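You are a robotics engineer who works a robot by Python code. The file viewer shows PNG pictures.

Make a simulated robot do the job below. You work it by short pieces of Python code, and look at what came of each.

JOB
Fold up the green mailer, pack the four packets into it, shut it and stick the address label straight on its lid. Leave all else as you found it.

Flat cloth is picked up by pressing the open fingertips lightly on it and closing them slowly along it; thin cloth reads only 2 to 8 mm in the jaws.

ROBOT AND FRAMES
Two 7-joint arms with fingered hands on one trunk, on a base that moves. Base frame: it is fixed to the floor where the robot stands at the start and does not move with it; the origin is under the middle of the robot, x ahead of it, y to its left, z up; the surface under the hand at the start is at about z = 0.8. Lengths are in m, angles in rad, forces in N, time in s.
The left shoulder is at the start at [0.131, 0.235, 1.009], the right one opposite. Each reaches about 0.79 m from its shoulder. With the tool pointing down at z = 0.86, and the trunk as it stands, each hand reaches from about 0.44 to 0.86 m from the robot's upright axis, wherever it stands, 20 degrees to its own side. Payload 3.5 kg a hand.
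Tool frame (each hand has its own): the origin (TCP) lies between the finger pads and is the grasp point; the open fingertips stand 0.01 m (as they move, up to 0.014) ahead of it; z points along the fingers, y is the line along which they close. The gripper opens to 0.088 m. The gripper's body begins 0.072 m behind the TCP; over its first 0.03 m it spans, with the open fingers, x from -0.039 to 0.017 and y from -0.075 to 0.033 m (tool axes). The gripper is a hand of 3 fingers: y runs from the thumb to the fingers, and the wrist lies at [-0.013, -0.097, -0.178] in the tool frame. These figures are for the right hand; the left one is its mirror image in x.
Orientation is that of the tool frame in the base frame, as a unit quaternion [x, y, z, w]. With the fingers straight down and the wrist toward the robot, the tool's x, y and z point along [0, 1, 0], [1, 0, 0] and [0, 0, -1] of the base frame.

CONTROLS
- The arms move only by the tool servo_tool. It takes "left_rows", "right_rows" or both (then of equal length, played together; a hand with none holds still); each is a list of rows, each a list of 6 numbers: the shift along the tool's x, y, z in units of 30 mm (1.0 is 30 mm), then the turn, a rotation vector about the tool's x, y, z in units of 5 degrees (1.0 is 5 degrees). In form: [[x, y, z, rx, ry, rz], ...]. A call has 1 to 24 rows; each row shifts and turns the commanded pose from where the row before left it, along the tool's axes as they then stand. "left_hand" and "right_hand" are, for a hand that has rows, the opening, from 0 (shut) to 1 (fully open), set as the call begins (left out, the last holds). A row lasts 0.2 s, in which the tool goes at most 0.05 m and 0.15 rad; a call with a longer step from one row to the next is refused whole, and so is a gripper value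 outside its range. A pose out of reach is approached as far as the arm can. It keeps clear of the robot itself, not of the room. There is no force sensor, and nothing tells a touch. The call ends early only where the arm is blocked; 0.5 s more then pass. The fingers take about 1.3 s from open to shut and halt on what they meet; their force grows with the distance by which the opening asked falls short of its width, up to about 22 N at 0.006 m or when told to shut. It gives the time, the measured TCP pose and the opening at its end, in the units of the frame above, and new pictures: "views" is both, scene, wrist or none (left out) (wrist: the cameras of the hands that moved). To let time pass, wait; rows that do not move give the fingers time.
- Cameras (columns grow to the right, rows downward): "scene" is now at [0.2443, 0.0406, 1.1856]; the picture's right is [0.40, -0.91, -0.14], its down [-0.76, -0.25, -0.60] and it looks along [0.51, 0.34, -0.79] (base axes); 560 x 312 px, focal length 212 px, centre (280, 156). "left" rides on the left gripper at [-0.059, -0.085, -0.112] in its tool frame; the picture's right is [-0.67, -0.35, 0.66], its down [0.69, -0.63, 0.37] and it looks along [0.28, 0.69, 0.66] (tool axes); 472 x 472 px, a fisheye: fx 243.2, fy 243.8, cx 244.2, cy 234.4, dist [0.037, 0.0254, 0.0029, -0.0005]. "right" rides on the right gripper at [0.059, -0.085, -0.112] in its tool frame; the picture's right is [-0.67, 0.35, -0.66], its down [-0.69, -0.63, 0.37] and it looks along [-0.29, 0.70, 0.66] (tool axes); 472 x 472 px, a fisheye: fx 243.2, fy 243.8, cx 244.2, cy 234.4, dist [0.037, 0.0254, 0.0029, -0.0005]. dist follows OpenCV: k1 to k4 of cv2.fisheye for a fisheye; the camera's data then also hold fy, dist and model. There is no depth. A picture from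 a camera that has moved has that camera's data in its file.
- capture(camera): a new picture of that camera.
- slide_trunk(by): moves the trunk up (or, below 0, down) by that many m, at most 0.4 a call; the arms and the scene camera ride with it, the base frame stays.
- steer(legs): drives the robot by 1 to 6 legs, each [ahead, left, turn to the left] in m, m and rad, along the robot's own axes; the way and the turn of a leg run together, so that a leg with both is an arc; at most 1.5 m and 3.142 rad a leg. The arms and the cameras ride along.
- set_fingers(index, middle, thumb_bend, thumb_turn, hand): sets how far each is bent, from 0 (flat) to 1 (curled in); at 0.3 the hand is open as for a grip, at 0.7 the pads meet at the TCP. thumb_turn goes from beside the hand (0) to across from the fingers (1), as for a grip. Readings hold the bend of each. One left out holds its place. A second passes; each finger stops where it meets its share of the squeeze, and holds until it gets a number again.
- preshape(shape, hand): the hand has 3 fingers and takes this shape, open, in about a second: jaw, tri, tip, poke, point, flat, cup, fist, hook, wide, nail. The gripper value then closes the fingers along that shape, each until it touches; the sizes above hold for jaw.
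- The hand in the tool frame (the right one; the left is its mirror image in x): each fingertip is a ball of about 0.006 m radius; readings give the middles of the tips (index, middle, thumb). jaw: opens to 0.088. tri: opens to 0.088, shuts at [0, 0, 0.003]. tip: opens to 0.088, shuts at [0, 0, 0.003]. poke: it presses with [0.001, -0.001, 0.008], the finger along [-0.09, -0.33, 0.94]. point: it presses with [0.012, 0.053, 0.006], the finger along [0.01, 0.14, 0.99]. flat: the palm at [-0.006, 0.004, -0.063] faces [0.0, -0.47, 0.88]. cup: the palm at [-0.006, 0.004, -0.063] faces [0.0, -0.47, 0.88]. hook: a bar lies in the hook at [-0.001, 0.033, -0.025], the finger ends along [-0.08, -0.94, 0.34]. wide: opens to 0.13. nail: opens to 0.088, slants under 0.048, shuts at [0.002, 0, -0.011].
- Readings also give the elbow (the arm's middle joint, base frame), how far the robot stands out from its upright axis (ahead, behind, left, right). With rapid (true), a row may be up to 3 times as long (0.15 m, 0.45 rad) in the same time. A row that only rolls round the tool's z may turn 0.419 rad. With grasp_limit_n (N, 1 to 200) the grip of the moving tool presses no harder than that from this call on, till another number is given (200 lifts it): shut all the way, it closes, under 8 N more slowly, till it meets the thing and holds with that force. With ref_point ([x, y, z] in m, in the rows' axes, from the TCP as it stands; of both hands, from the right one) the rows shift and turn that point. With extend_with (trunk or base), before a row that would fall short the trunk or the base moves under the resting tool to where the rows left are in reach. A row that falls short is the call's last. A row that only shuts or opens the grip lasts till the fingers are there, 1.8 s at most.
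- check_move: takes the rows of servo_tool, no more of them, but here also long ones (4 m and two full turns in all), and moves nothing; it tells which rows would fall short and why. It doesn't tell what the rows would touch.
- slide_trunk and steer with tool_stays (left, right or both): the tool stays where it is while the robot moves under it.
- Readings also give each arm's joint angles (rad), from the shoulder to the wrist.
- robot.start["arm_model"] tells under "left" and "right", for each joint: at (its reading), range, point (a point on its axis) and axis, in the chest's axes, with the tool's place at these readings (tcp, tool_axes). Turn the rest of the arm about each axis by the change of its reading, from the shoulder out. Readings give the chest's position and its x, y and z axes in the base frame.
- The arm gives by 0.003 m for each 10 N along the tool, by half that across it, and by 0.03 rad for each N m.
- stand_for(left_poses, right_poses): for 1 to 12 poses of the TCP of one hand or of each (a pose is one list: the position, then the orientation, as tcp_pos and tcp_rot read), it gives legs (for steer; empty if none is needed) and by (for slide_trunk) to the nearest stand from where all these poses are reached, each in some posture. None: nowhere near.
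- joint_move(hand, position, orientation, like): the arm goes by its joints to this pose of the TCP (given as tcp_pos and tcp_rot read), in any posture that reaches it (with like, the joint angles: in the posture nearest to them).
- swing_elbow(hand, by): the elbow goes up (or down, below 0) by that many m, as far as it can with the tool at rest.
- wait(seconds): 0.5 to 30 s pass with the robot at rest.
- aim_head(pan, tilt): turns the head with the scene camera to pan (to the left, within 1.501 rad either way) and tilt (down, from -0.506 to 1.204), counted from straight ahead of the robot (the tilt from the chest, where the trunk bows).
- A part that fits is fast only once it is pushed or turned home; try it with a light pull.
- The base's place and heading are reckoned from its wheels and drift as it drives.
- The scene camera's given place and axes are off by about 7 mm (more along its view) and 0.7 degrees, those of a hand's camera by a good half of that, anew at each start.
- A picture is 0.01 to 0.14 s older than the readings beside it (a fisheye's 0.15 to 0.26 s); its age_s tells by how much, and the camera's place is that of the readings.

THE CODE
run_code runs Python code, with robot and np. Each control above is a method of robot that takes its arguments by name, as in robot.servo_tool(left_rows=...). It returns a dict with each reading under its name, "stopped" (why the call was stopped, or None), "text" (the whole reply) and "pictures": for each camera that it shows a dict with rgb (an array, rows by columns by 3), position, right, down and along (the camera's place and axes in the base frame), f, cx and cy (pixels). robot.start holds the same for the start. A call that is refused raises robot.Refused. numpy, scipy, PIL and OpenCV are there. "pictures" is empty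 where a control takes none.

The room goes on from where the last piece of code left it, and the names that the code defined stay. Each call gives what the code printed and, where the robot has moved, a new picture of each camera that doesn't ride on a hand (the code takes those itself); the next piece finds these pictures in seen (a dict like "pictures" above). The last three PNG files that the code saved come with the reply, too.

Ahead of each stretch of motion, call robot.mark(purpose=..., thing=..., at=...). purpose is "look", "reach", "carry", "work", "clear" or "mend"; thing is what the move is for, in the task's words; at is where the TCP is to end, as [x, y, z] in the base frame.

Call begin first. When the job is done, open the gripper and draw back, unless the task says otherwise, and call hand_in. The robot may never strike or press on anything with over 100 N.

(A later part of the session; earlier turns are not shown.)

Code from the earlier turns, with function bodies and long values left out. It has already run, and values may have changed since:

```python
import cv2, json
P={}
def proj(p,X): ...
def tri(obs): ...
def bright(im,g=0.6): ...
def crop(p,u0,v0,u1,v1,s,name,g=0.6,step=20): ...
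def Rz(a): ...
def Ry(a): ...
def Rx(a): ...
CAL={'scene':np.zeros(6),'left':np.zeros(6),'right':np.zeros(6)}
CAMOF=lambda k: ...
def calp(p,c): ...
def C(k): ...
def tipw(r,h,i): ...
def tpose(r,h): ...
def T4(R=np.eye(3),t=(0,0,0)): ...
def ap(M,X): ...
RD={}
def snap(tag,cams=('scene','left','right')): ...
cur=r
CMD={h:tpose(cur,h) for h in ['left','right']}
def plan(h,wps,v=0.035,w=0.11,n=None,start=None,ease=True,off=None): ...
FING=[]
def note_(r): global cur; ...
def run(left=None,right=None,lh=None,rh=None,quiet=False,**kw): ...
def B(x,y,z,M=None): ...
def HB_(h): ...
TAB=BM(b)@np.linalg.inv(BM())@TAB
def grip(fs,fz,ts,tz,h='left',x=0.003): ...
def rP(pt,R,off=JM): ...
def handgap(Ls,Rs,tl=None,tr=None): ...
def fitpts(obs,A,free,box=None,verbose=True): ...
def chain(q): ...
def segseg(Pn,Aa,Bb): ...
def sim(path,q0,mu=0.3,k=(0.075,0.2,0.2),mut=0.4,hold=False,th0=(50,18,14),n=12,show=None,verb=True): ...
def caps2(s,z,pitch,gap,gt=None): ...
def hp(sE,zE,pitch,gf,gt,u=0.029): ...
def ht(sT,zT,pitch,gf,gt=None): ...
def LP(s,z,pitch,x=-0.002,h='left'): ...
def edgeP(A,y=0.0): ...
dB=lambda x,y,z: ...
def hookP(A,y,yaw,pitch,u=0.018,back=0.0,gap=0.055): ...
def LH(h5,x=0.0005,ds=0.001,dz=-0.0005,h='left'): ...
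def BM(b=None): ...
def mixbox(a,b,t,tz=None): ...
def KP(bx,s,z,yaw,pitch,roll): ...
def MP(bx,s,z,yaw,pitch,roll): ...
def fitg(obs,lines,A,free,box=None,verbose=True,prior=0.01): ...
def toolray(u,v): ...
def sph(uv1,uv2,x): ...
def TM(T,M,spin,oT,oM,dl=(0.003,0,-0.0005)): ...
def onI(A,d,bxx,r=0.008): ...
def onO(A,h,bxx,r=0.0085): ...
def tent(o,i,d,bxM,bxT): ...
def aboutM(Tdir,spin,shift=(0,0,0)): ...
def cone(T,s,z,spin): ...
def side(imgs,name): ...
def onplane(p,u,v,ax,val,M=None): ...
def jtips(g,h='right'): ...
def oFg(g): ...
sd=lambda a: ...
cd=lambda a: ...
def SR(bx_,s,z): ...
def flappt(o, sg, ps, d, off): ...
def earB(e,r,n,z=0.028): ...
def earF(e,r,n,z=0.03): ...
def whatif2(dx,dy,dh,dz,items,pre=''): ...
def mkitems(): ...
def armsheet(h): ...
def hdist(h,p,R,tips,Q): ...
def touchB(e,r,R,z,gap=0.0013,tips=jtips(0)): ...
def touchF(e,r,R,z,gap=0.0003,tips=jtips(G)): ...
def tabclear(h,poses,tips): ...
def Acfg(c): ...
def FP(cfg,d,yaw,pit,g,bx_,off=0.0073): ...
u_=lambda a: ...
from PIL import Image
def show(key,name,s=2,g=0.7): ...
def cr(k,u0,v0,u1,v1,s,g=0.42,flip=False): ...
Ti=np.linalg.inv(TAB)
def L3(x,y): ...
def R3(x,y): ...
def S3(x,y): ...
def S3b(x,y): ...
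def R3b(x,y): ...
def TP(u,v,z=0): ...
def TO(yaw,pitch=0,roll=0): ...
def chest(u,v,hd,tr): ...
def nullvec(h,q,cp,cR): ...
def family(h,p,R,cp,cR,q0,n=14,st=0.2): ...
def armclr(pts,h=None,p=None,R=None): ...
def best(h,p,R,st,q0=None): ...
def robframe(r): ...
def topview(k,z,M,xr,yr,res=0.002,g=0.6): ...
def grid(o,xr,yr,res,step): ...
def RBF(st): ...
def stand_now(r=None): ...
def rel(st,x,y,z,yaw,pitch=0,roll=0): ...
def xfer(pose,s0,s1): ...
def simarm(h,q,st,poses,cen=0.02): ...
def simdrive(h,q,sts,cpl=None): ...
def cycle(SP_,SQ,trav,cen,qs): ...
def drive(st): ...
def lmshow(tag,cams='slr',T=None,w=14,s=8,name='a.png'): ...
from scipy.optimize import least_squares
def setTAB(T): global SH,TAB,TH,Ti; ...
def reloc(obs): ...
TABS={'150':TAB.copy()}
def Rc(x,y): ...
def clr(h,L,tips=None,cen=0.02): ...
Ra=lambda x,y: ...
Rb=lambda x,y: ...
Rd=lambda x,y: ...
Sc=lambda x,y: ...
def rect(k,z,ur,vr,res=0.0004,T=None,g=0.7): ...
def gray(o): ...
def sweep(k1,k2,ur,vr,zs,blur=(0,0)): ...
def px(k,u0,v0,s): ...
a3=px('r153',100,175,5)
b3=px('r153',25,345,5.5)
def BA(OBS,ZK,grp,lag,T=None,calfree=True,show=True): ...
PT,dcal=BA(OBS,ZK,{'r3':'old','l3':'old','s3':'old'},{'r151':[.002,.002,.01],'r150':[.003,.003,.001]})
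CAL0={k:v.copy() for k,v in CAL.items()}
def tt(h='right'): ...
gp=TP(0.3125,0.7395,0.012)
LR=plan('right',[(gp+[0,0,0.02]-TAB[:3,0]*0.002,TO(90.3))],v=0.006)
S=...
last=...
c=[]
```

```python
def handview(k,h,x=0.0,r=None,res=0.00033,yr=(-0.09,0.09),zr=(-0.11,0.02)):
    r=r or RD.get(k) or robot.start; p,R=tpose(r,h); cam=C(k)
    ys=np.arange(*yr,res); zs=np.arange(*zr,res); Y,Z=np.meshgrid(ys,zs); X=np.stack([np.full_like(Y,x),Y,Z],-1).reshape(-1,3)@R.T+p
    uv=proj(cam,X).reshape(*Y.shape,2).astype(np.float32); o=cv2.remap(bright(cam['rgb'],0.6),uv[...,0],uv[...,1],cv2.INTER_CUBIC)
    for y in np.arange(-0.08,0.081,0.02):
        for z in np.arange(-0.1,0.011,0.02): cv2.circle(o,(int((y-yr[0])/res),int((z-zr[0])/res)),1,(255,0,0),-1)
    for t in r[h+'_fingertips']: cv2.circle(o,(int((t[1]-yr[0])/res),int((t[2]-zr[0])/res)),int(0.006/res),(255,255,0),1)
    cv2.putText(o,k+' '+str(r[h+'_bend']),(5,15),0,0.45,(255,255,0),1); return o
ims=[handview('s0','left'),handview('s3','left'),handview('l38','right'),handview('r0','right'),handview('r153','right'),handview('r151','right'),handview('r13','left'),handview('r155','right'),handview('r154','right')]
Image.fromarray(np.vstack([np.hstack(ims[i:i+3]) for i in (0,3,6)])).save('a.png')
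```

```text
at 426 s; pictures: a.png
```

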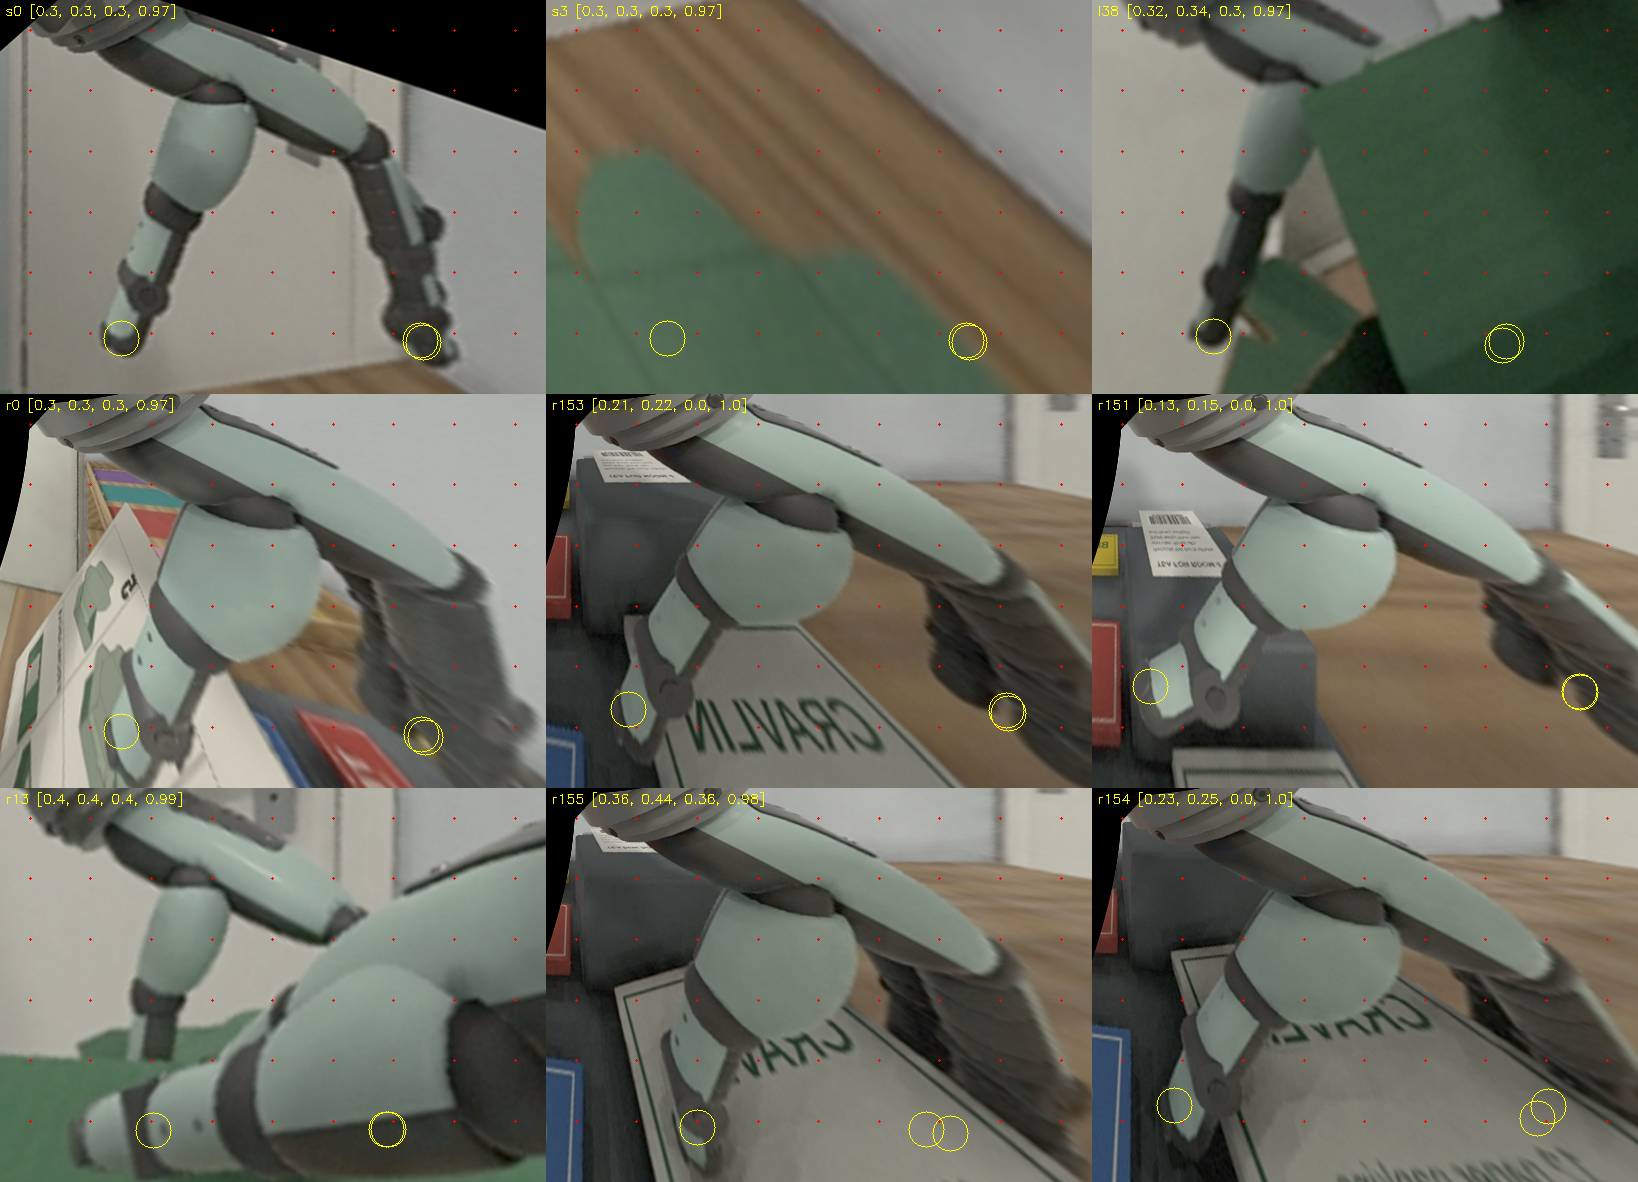

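```python
def Cc(k,cal): return calp(P[k],cal[CAMOF(k)])
c4=px('r154',100,140,3); c5=lambda x,y:('r155',100+(x-726)/3,140+y/3)
for nm,cal in [('old',CAL0),('new',CAL)]:
    for z in (0.0245,0.028):
        print(nm,z)
        for lab,L in [('154 frame',[c4(426,100),c4(534,725),c4(149,457)]),('154 outer',[c4(413,70),c4(543,755),c4(88,452)]),('155 frame',[c5(1111,148),c5(1164,742),c5(810,506)]),('153 frame',[a3(521,148),a3(880,515),a3(136,620)])]:
            print('  ',lab,[(onplane(Cc(k,cal),u,v,2,z,TAB)[:2]*[1000,-1000]).round(1).tolist() for k,u,v in L])
for nm,cal in [('old',CAL0),('new',CAL)]:
    for n,o in {'FL':[a3(521,148),c4(426,100)],'FR':[a3(136,620),c4(149,457)],'mat':[a3(448,68),c4(346,82),c5(1035,125)]}.items():
        X,e=tri([(Cc(k,cal),u,v) for k,u,v in o]); print(nm,n,(ap(Ti,X)*[1000,-1000,1000]).round(1),[x.tolist() for x in e])
crop(P['r154'],165,300,290,400,10,'a.png',g=0.5,step=10); crop(P['r154'],255,170,335,250,10,'b.png',g=0.5,step=10);
```

```text
old 0.0245
   154 frame [[272.4, 672.4], [362.7, 782.7], [272.4, 784.7]]
   154 outer [[264.9, 667.6], [367.8, 787.1], [264.9, 790.2]]
   155 frame [[273.0, 672.8], [355.8, 790.0], [269.4, 791.6]]
   153 frame [[273.1, 687.1], [363.9, 687.7], [272.7, 782.5]]
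old 0.028
   154 frame [[271.8, 677.6], [359.0, 784.1], [271.7, 786.0]]
   154 outer [[264.6, 672.9], [363.9, 788.4], [264.5, 791.3]]
   155 frame [[272.4, 677.1], [352.9, 791.0], [268.9, 792.5]]
   153 frame [[272.7, 690.5], [361.1, 691.1], [272.3, 783.6]]
new 0.0245
   154 frame [[270.5, 675.0], [359.2, 781.3], [271.0, 783.9]]
   154 outer [[263.2, 670.4], [364.2, 785.6], [263.8, 789.3]]
   155 frame [[271.2, 674.6], [353.0, 788.3], [268.4, 790.5]]
   153 frame [[271.7, 688.2], [360.9, 687.7], [271.8, 781.5]]
new 0.028
   154 frame [[269.9, 680.2], [355.4, 782.7], [270.4, 785.3]]
   154 outer [[262.9, 675.8], [360.3, 786.9], [263.4, 790.4]]
   155 frame [[270.6, 678.9], [350.0, 789.3], [267.8, 791.4]]
   153 frame [[271.3, 691.6], [358.2, 691.1], [271.4, 782.5]]
old FL [268.4 715.3  53.5] [[-1.2, -1.4], [1.4, 1.7]]
old FR [274.9 778.3   8.6] [[0.0, 0.7], [-0.0, -0.9]]
old mat [255.4 672.2  10. ] [[-0.4, -0.3], [-0.1, -0.3], [0.5, 0.6]]
new FL [267.2 713.3  50.3] [[-1.3, -1.6], [1.6, 1.9]]
new FR [274.5 775.8   4. ] [[-0.1, 0.5], [0.1, -0.7]]
new mat [254.3 670.2   6.7] [[-0.5, -0.4], [-0.0, -0.2], [0.5, 0.6]]
at 426 s; pictures: a.png, b.png
```

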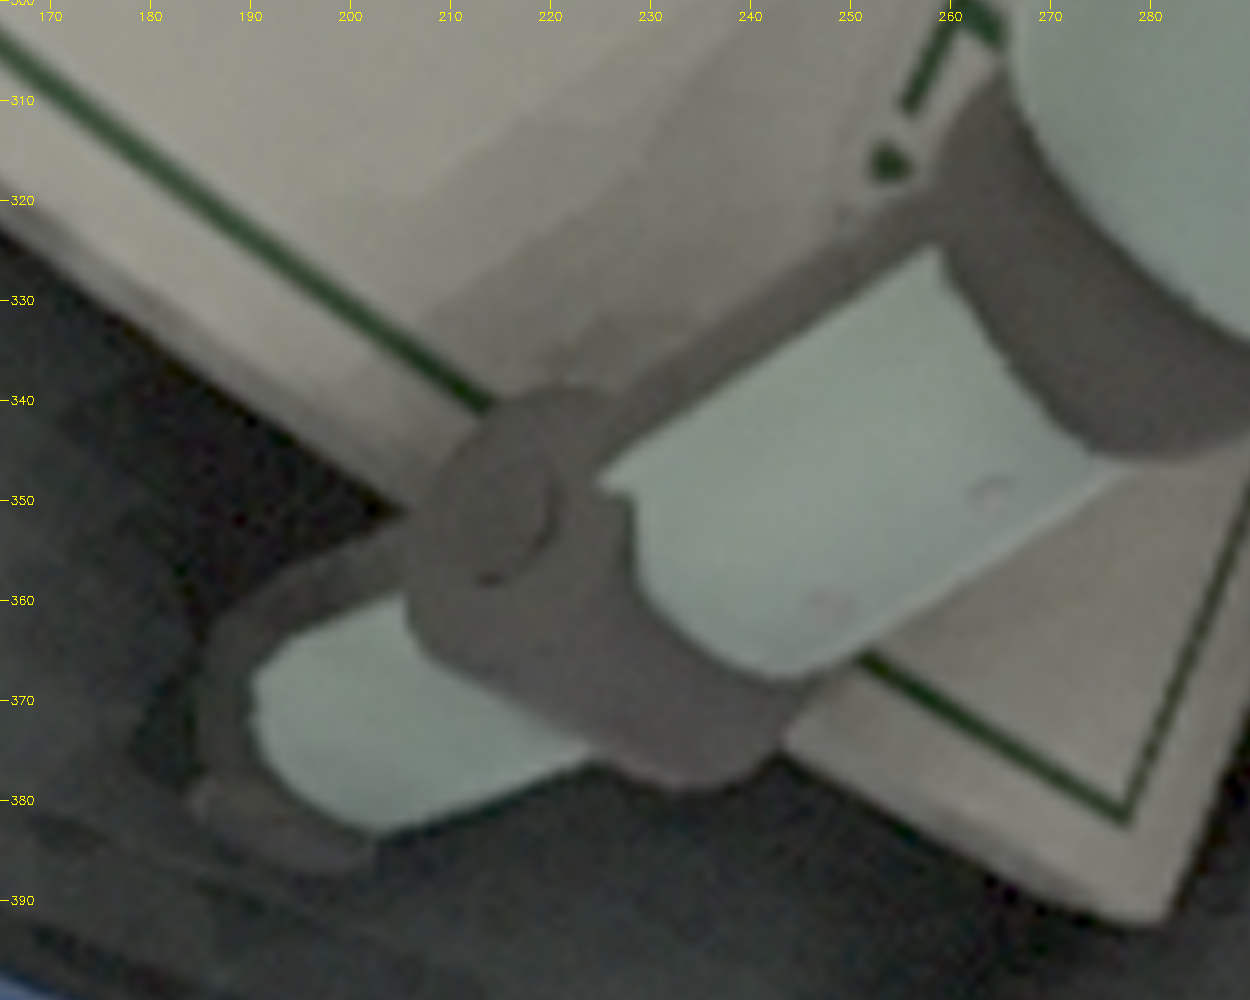

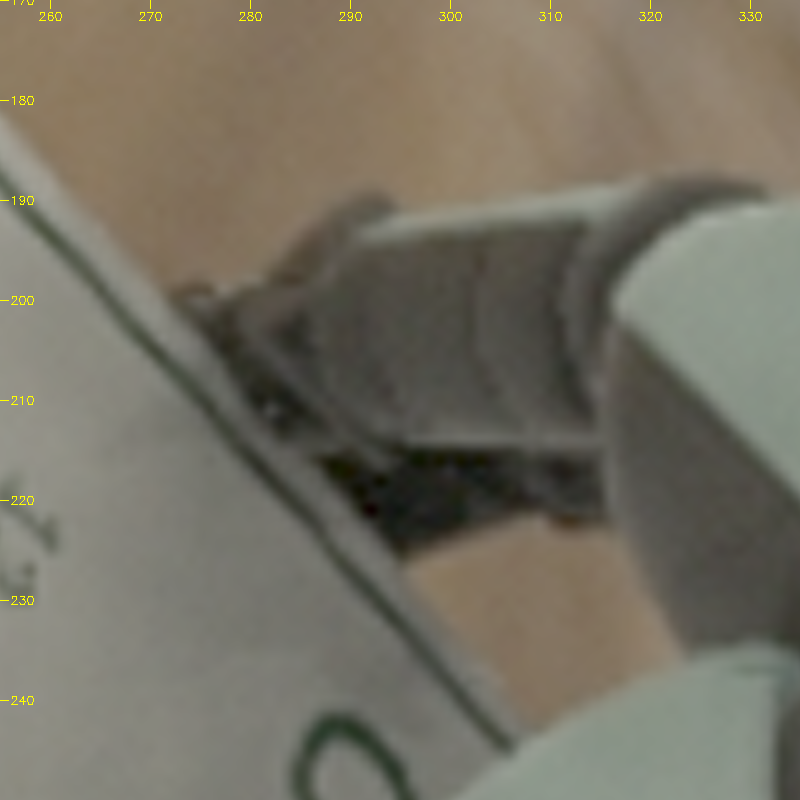

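```python
FRM=np.array([[-0.0437,0.0453,0],[0.0437,0.0453,0],[0.0437,-0.0453,0],[-0.0437,-0.0453,0]])  # FL BL BR FR in packet top frame
def pnp(obs,x0,cal=None,T=None):
    T=TAB if T is None else T
    mk=lambda x:T@T4(Rz(x[5])@Ry(x[4])@Rx(x[3]),(x[0],-x[1],x[2]))
    f=lambda x:np.concatenate([proj(calp(P[k],(cal or CAL)[CAMOF(k)]),ap(mk(x),X))-[u,v] for X,(k,u,v) in obs]+[np.array(x[3:5])*0.003])
    s=least_squares(f,x0,x_scale=[.001]*3+[1]*3); print((s.x*[1000,1000,1000,1,1,1]).round(1),'res',s.fun[:-2].round(1)); return mk(s.x)
for cal in (CAL0,CAL):
    pnp([(FRM[0],a3(521,148)),(FRM[1],a3(880,515)),(FRM[3],a3(136,620))],[0.315,0.737,0.028,0,0,0],cal)
    M4=pnp([(FRM[0],c4(426,100)),(FRM[2],c4(534,725)),(FRM[3],c4(149,457))],[0.315,0.737,0.03,5,0,0],cal)
    M5=pnp([(FRM[0],c5(1111,148)),(FRM[2],c5(1164,742)),(FRM[3],c5(810,506))],[0.315,0.745,0.035,10,0,0],cal)
    print('tips in packet top frame 154',[(ap(np.linalg.inv(M4),tipw(RD['r154'],'right',i))*1000).round(1).tolist() for i in range(3)])
    print('tips in packet top frame 155',[(ap(np.linalg.inv(M5),tipw(RD['r155'],'right',i))*1000).round(1).tolist() for i in range(3)])
    print('corners 155 bottom',(ap(Ti@M5,np.array([[-.05,.05,-.024],[.05,.05,-.024],[.05,-.05,-.024],[-.05,-.05,-.024]]))*[1000,-1000,1000]).round(1).tolist())
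show('r155','a.png',2)
```

```text
[3.161e+02 7.382e+02 2.870e+01 1.700e+00 4.000e-01 0.000e+00] res [-0. -0.  0.  0.  0. -0.]
[3.143e+02 7.403e+02 3.440e+01 7.700e+00 4.000e-01 1.400e+00] res [-0. -0. -0.  0.  0. -0.]
[ 3.130e+02  7.475e+02  3.680e+01  2.150e+01 -2.800e+00  3.000e-01] res [-0.  -0.  -0.   0.   0.1  0. ]
tips in packet top frame 154 [[-4.2, 60.4, -24.6], [8.6, 56.0, -27.9], [-1.3, -61.9, -8.0]]
tips in packet top frame 155 [[-9.1, 46.7, -26.5], [5.9, 39.5, -23.3], [-3.1, -30.4, 5.5]]
corners 155 bottom [[263.0, 692.5, 30.4], [362.9, 692.0, 35.2], [365.1, 785.0, -1.4], [265.2, 785.5, -6.3]]
[3.153e+02 7.360e+02 2.590e+01 1.800e+00 0.000e+00 3.000e-01] res [-0. -0.  0.  0.  0. -0.]
[313.2 738.1  31.5   7.8   0.    1.7] res [-0. -0. -0.  0.  0. -0.]
[ 3.121e+02  7.454e+02  3.390e+01  2.160e+01 -3.200e+00  6.000e-01] res [-0.  -0.  -0.   0.   0.1  0. ]
tips in packet top frame 154 [[-3.0, 58.6, -21.5], [9.8, 54.1, -24.9], [-0.7, -63.7, -4.8]]
tips in packet top frame 155 [[-7.8, 45.7, -23.1], [7.1, 38.4, -19.9], [-2.3, -31.4, 8.9]]
corners 155 bottom [[261.8, 690.5, 27.2], [361.7, 689.5, 32.7], [364.7, 782.5, -3.9], [264.8, 783.5, -9.5]]
at 426 s; pictures: a.png
```

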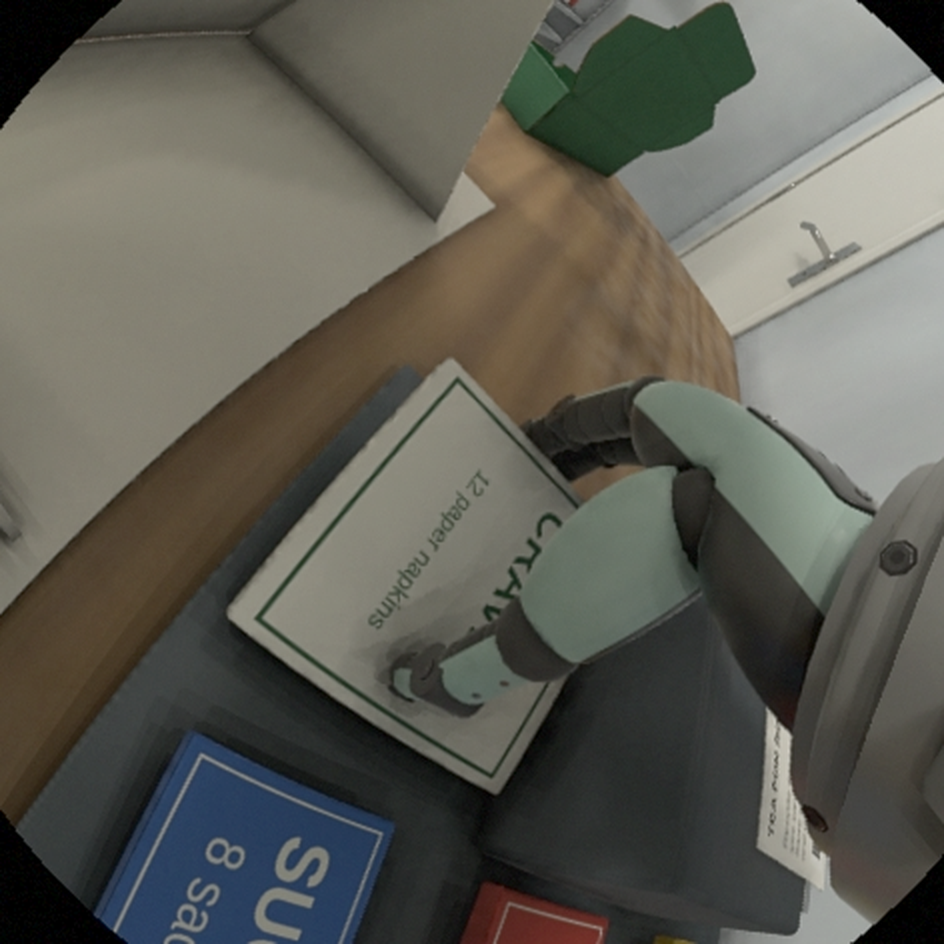

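```python
note_(robot.wait(seconds=0.5)); tt(); print(cur['right_bend']); snap('156'); TABS['156']=TAB.copy()
crop(P['r156'],90,160,340,420,5,'a.png',g=0.55,step=10);
```

```text
tcp [310.8 736.4  33.8] tips [[304.7, 700.8, 29.0], [320.2, 707.4, 30.8], [311.3, 772.9, 31.1]] w 0.0643 err [ 0.3 -3.1  1.8] elbow [0.17 1.08 0.26] sheet (0.057, 'fore')
[0.42, 0.49, 0.39, 0.99]
at 426 s; pictures: scene, a.png
```

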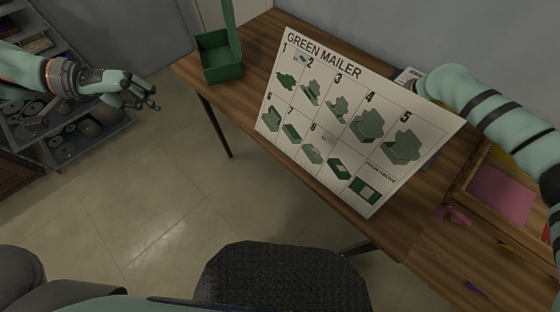

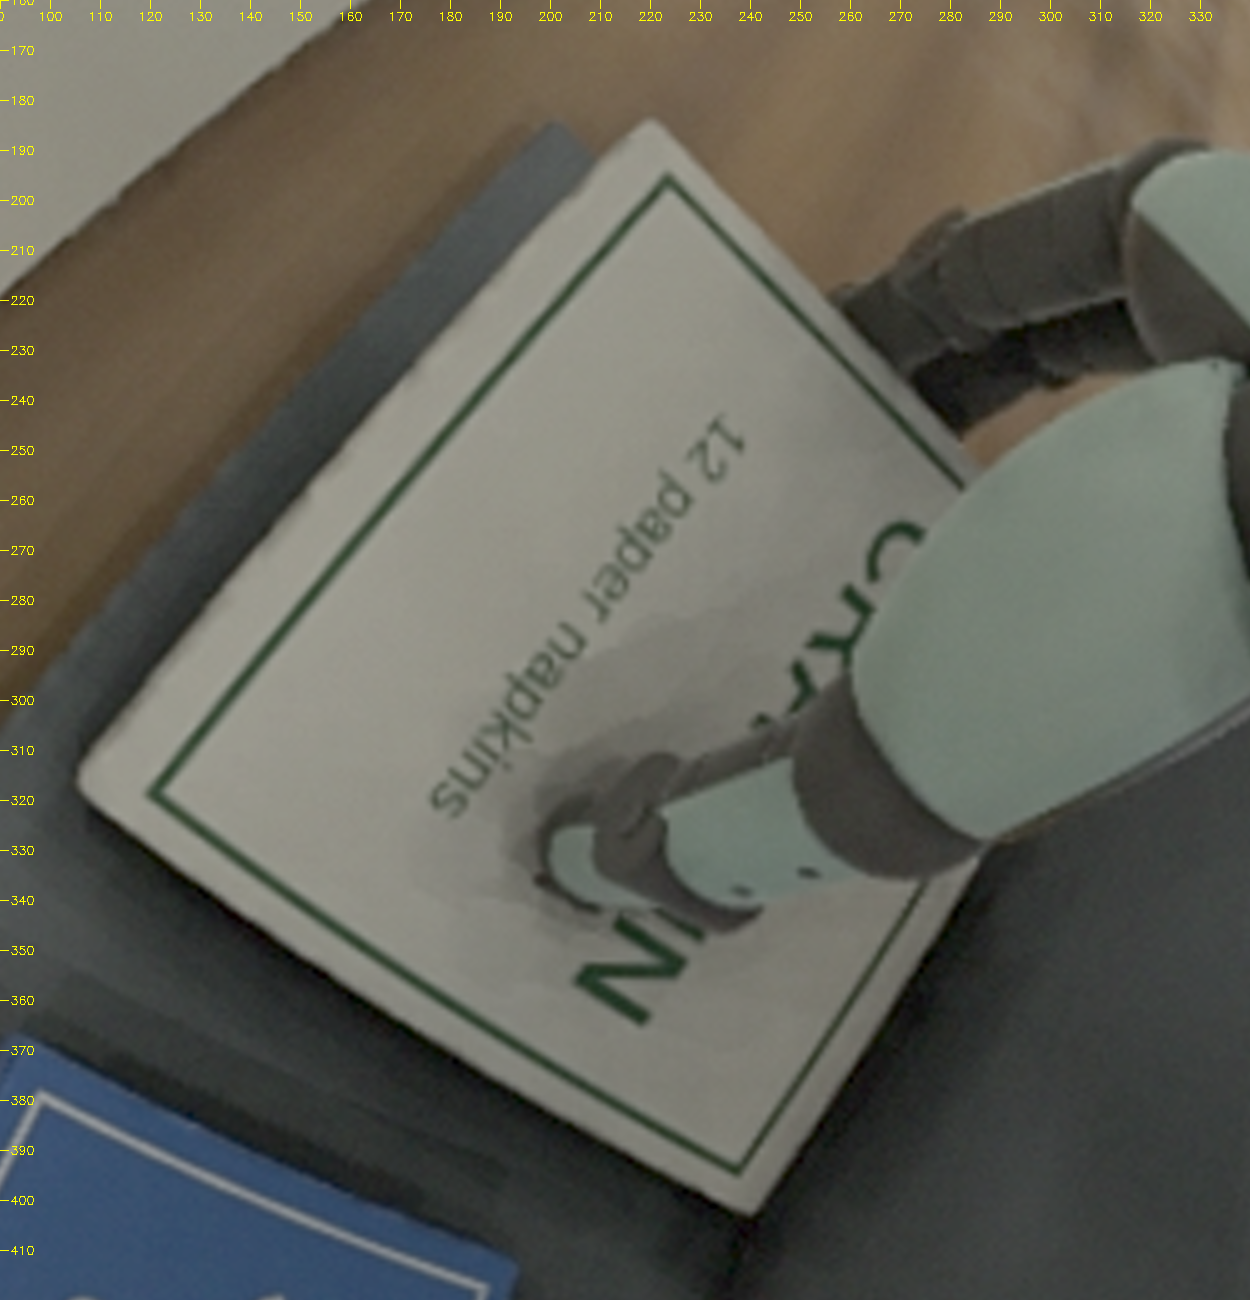

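```python
c6=px('r156',90,160,5)
OUT=np.array([[-0.05,0.05,0],[0.05,0.05,0],[0.05,-0.05,0],[-0.05,-0.05,0]])
for cal in (CAL0,CAL):
    M6=pnp([(FRM[0],c6(668,175)),(FRM[2],c6(739,1171)),(FRM[3],c6(152,793))],[0.315,0.745,0.035,20,0,0],cal)
    print('tips in packet top frame',[(ap(np.linalg.inv(M6),tipw(RD['r156'],'right',i))*1000).round(1).tolist() for i in range(3)])
    print('top corners',(ap(Ti@M6,OUT)*[1000,-1000,1000]).round(1).tolist())
    cam=Cc('r156',cal); print('outer in packet frame',[(onplane(cam,u,v,2,0,M6)*1000).round(1).tolist() for k,u,v in [c6(652,116),c6(755,1218),c6(72,785),c6(962,488),c6(925,885)]])
    for n,o in {'mat':[a3(448,68),c4(346,82),c6(553,115)],'sugFL':[b3(347,127),('r154',104.5,381),c6(40,1096)],'sugBL':[b3(798,343),('r154',208.5,423.5),c6(488,1287)]}.items():
        X,e=tri([(Cc(k,cal),u,v) for k,u,v in o]); print(n,(ap(Ti,X)*[1000,-1000,1000]).round(1),[x.tolist() for x in e])
side([handview('r156','right',x=0.04,res=0.00025)],'a.png'); show('r156','b.png',2)
```

```text
[313.2 751.8  33.6  17.5   2.7   1.6] res [-0. -0. -0.  0.  0. -0.]
tips in packet top frame [[-6.8, 47.3, -20.1], [8.3, 41.4, -15.7], [-2.3, -20.8, 3.9]]
top corners [[262.6, 705.5, 51.0], [362.5, 702.8, 46.3], [363.7, 798.1, 16.2], [263.9, 800.9, 20.9]]
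outer in packet frame [[-50.1, 49.3, 0.0], [50.5, -49.8, 0.0], [-50.4, -49.6, 0.0], [15.8, 46.5, 0.0], [45.2, 0.0, 0.0]]
mat [255.4 675.2  11.8] [[-1.2, 0.4], [-0.6, 0.0], [1.8, -0.5]]
sugFL [276.1 825.4  31.8] [[-0.9, 0.2], [0.2, 0.1], [0.8, -0.3]]
sugBL [325.9 820.2  27.7] [[-0.7, -0.2], [-0.3, 0.0], [1.0, 0.3]]
[312.3 749.6  30.7  17.6   2.2   1.9] res [-0. -0. -0.  0.  0. -0.]
tips in packet top frame [[-5.9, 46.1, -16.7], [9.2, 40.1, -12.3], [-1.8, -22.0, 7.3]]
top corners [[261.4, 703.6, 47.8], [361.3, 700.3, 43.9], [363.2, 795.7, 13.7], [263.4, 798.9, 17.6]]
outer in packet frame [[-50.1, 49.3, 0.0], [50.5, -49.8, 0.0], [-50.4, -49.6, 0.0], [15.8, 46.5, 0.0], [45.2, 0.0, 0.0]]
mat [254.3 673.2   8.5] [[-1.3, 0.3], [-0.5, 0.2], [1.8, -0.5]]
sugFL [276.2 823.5  25.8] [[-0.9, 0.2], [0.3, 0.2], [0.7, -0.4]]
sugBL [326.2 817.9  23.7] [[-0.7, -0.2], [-0.3, 0.1], [1.0, 0.2]]
at 426 s; pictures: a.png, b.png
```

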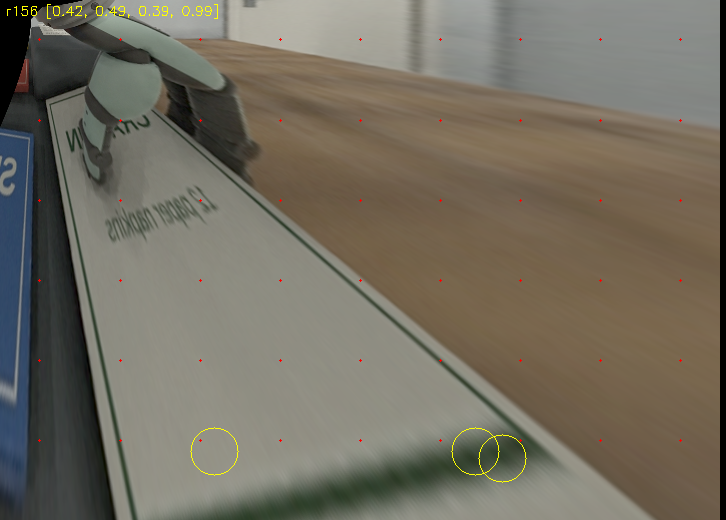

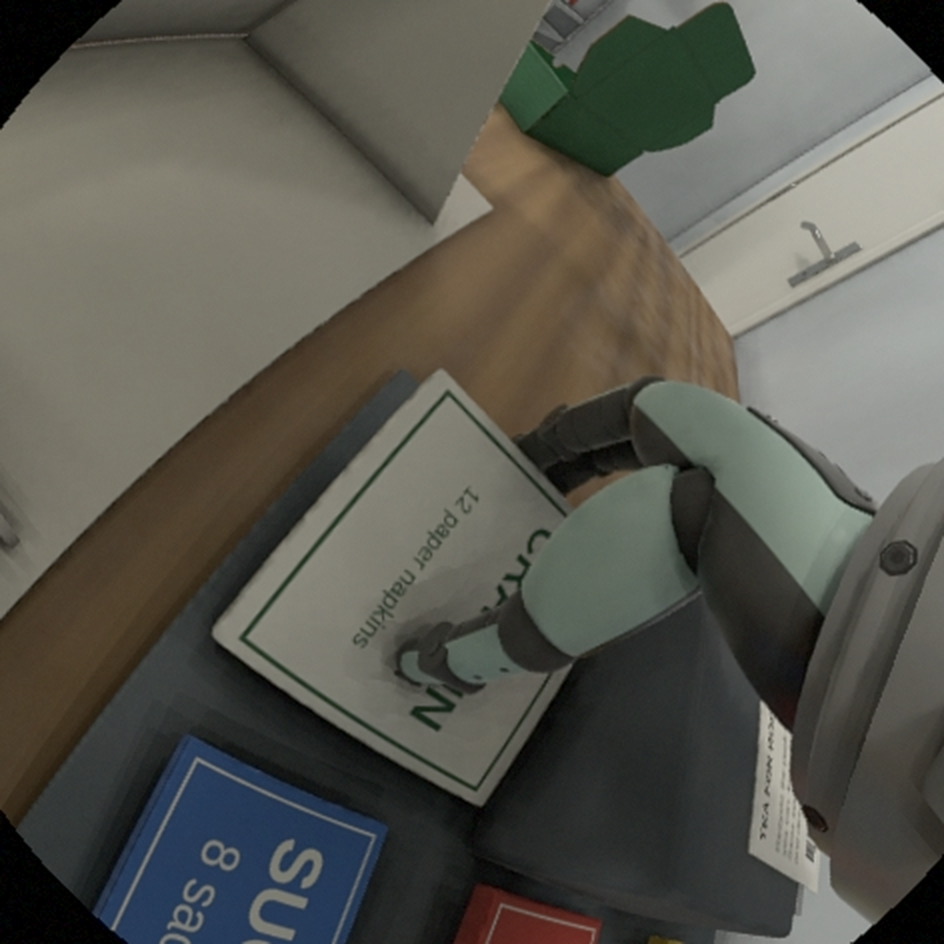

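```python
robot.mark(purpose='mend',thing='CRAVLIN packet: tip it up into a pinch across its thickness',at=TP(0.309,0.76,0.09).tolist())
LR=plan('right',[(TP(0.3095,0.7435,0.056),TO(90.3))],v=0.005)
run(right=LR+[LR[-1]]*2,grasp_limit_n=8,quiet=True); tt(); print(cur['right_bend'])
snap('157'); TABS['157']=TAB.copy(); crop(P['r157'],70,150,340,430,4.5,'a.png',g=0.55,step=10);
```

```text
tcp [311.4 741.6  56.8] tips [[306.6, 722.0, 53.6], [320.2, 726.2, 53.2], [312.1, 761.5, 54.5]] w 0.0262 err [ 1.9 -1.9  0.8] elbow [0.18 1.09 0.27] sheet (0.059, 'fore')
[0.58, 0.62, 0.57, 1.0]
at 428 s; pictures: scene, a.png
```

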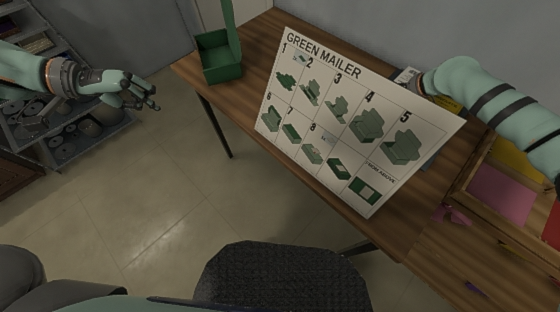

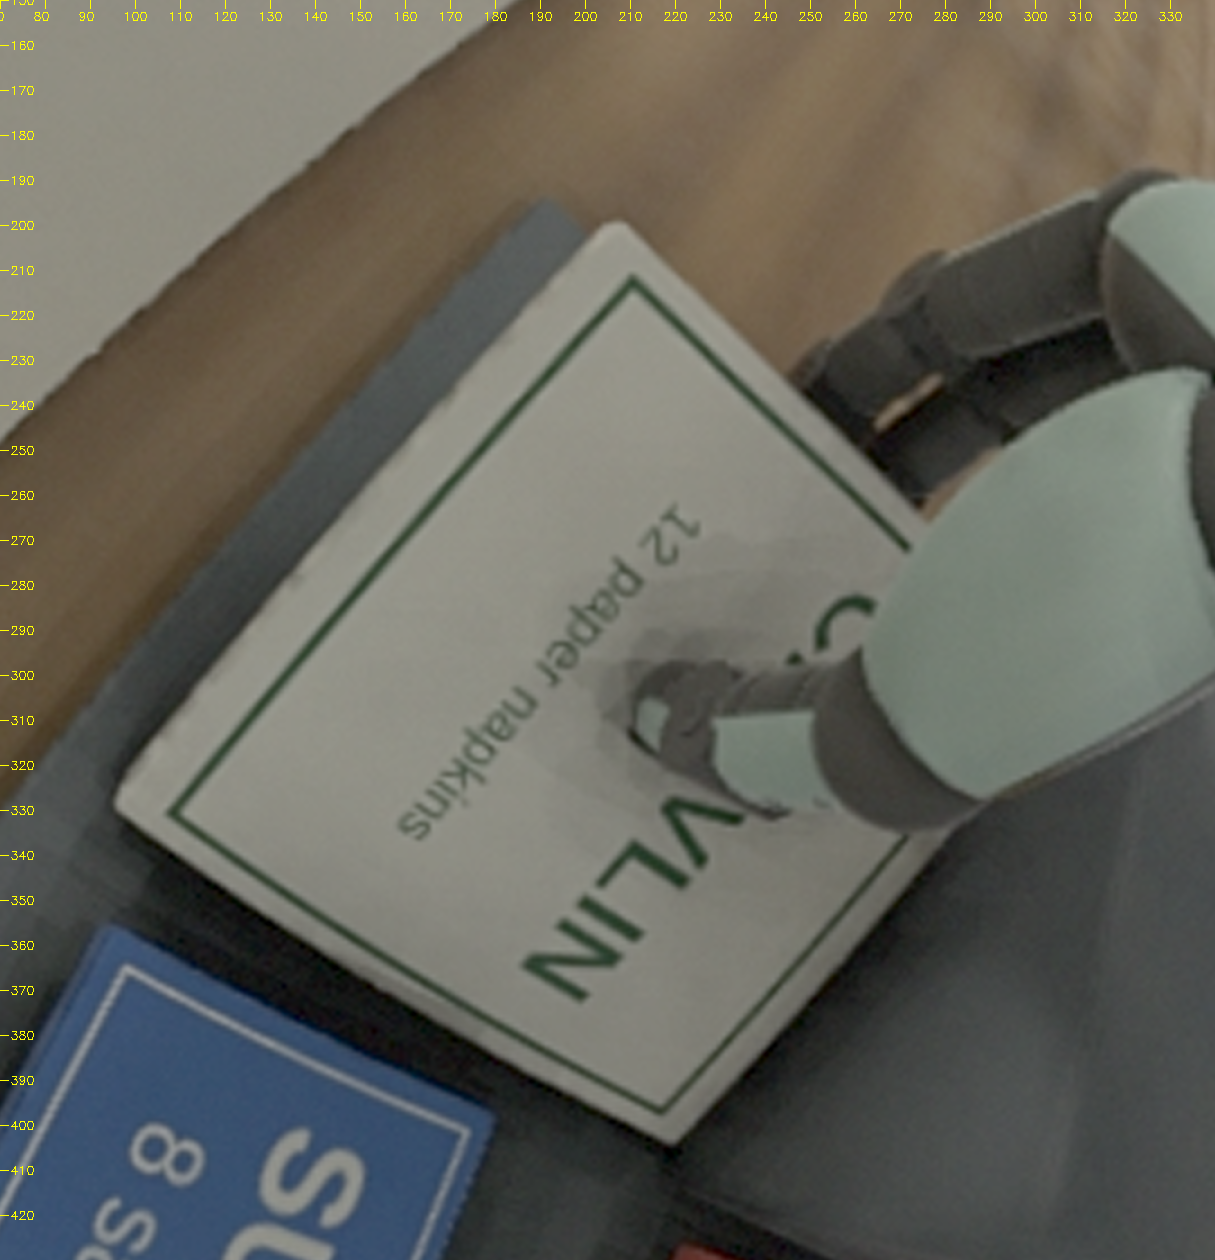

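```python
c7=px('r157',70,150,4.5)
def rep(k,obs,x0):
    for cal in (CAL0,):
        M=pnp(obs,x0,cal)
        print('tips in packet top frame',[(ap(np.linalg.inv(M),tipw(RD[k],'right',i))*1000).round(1).tolist() for i in range(3)])
        print('top corners',(ap(Ti@M,OUT)*[1000,-1000,1000]).round(1).tolist())
    return M
M7=rep('r157',[(FRM[0],c7(632,279)),(FRM[2],c7(662,1111)),(FRM[3],c7(170,811))],[0.315,0.76,0.045,30,0,0])
o=topview('r157',0,M7,(-0.06,0.06),(-0.06,0.06),0.0002); o2=rect('r151',0.028,(0.255,0.375),(0.677,0.797),0.0002)
side([grid(o,(-0.06,0.06),(-0.06,0.06),0.0002,0.01),grid(o2,(-0.06,0.06),(-0.06,0.06),0.0002,0.01)],'a.png')
```

```text
[313.  766.4  43.4  31.2   1.6   2.1] res [-0. -0. -0.  0.  0.  0.]
tips in packet top frame [[-5.1, 43.4, -14.5], [8.3, 39.4, -12.1], [-1.1, 9.9, 6.9]]
top corners [[262.3, 725.5, 70.7], [362.2, 721.9, 67.9], [363.8, 807.4, 16.1], [263.9, 811.0, 18.9]]
at 428 s; pictures: a.png
```

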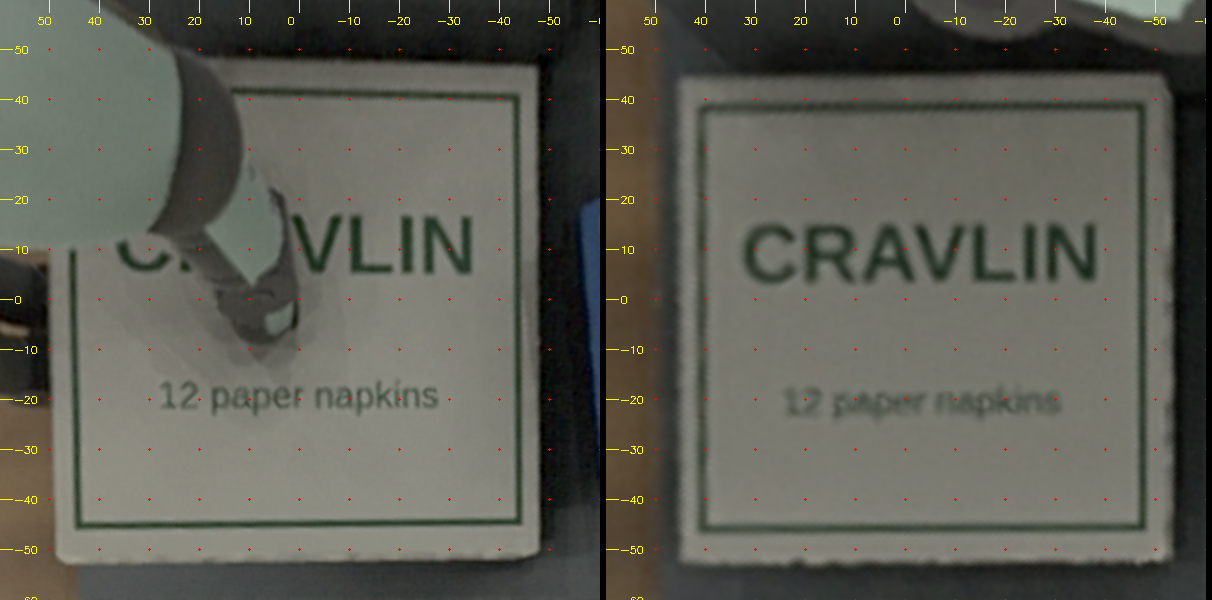

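```python
LR=plan('right',[(TP(0.3085,0.7475,0.086),TO(90.3))],v=0.005)
run(right=LR+[LR[-1]]*2,quiet=True); tt(); print(cur['right_bend'])
snap('158'); TABS['158']=TAB.copy(); crop(P['r158'],50,150,340,440,4.2,'a.png',g=0.55,step=10);
```

```text
tcp [309.6 746.1  86.3] tips [[305.9, 736.4, 84.0], [318.9, 737.5, 82.6], [309.3, 756.9, 84.7]] w 0.0127 err [ 1.1 -1.4  0.3] elbow [0.18 1.09 0.29] sheet (0.061, 'fore')
[0.68, 0.69, 0.64, 1.0]
at 430 s; pictures: scene, a.png
```

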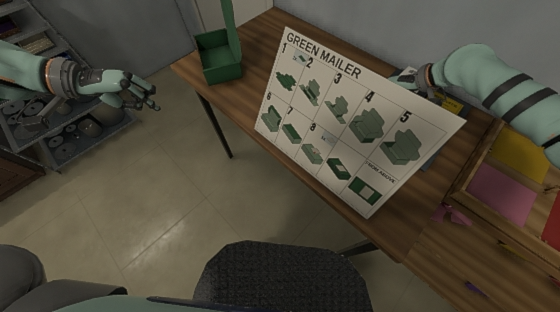

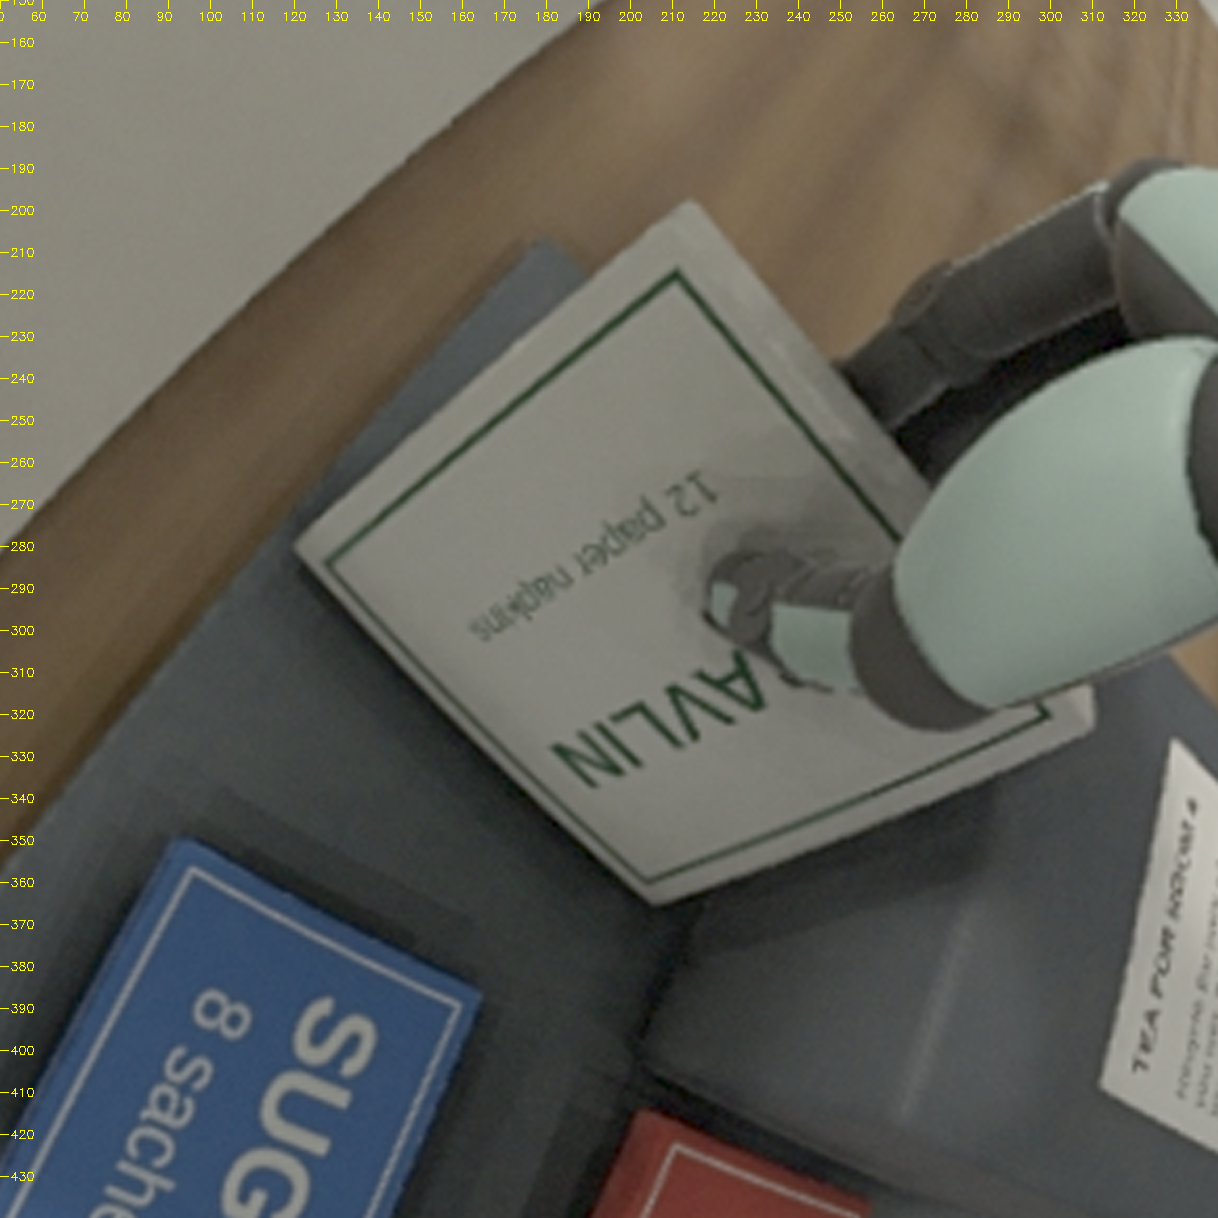

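```python
c8=px('r158',50,150,4.2)
M8=rep('r158',[(FRM[0],c8(677,272)),(FRM[1],c8(1050,716)),(FRM[2],c8(647,882)),(FRM[3],c8(327,565))],[0.315,0.76,0.06,60,0,0])
cam=Cc('r158',CAL0)
for nm,(x,y) in {'far edge FL':(690,199),'far edge mid':(880,425),'far edge BL':(1092,690),'near edge BL':(1096,730)}.items():
    k,u,v=c8(x,y); print(nm,(onplane(cam,u,v,1,0.05,M8)*1000).round(1))
crop(P['r158'],195,190,320,335,8,'a.png',g=0.8,step=10);
```

```text
[ 3.094e+02  7.604e+02  5.880e+01  6.980e+01 -3.000e-01 -7.300e+00] res [ 0.1  0.1 -0.2 -0.   0.4  0.2 -0.2 -0.3]
tips in packet top frame [[-6.4, 31.8, -13.2], [6.6, 30.6, -14.3], [-0.4, 25.5, 5.7]]
top corners [[261.7, 736.9, 105.4], [360.9, 749.7, 106.0], [357.1, 783.9, 12.1], [257.9, 771.2, 11.5]]
far edge FL [-50.1  50.   -8. ]
far edge mid [-8.1 50.  -9.7]
far edge BL [49.4 50.  -8.7]
near edge BL [50.  50.   0.3]
at 430 s; pictures: a.png
```

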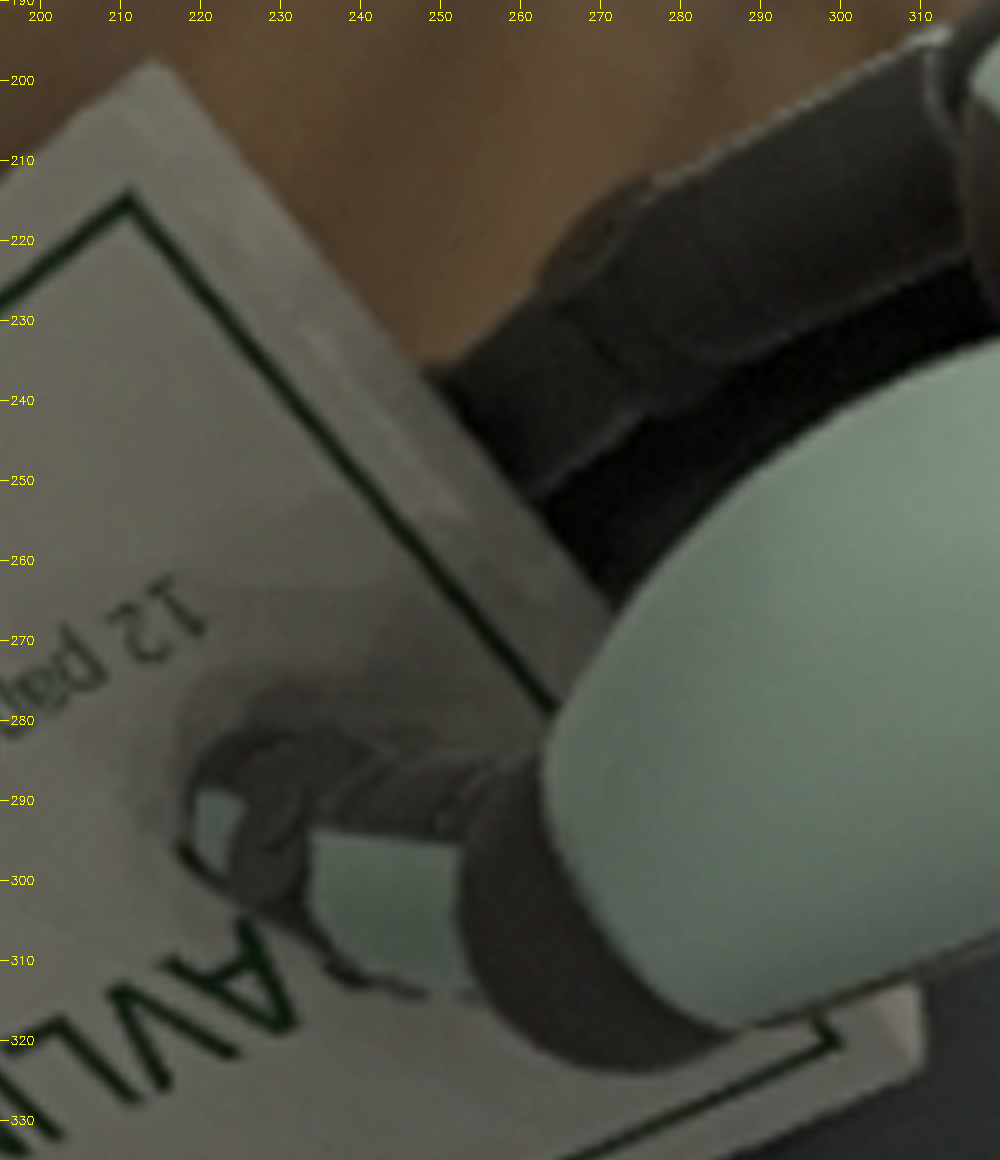

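```python
robot.mark(purpose='carry',thing='CRAVLIN packet',at=B(0.008,0.03,0.03).tolist())
LR=plan('right',[(TP(0.307,0.752,0.12),TO(90.3)),(TP(0.315,0.755,0.22),TO(90))],v=0.02)
clr('right',LR)
run(right=LR+[LR[-1]]*2,grasp_limit_n=14,quiet=True); tt(); print(cur['right_bend'])
snap('159'); TABS['159']=TAB.copy(); show('r159','a.png',2)
```

```text
right 9 margin 0.80 err 0.0000 {'sheet': (0.052, 'cam', 3), 'wall': (0.219, 'fore', 8), 'shelf': (0.197, 'fore', 8), 'block': (0.041, 'tip1', 0)} elbow [0.19 1.1  0.34] [ 1.16  1.1  -0.73  1.41  2.06 -1.42 -0.02]
tcp [315.7 755.  220.9] tips [[310.3, 745.5, 218.4], [324.9, 748.1, 218.3], [315.7, 764.9, 219.8]] w 0.0096 err [0.7 0.  0.9] elbow [0.19 1.1  0.36] sheet (0.086, 'cam')
[0.69, 0.69, 0.65, 1.0]
at 433 s; pictures: scene, a.png
```

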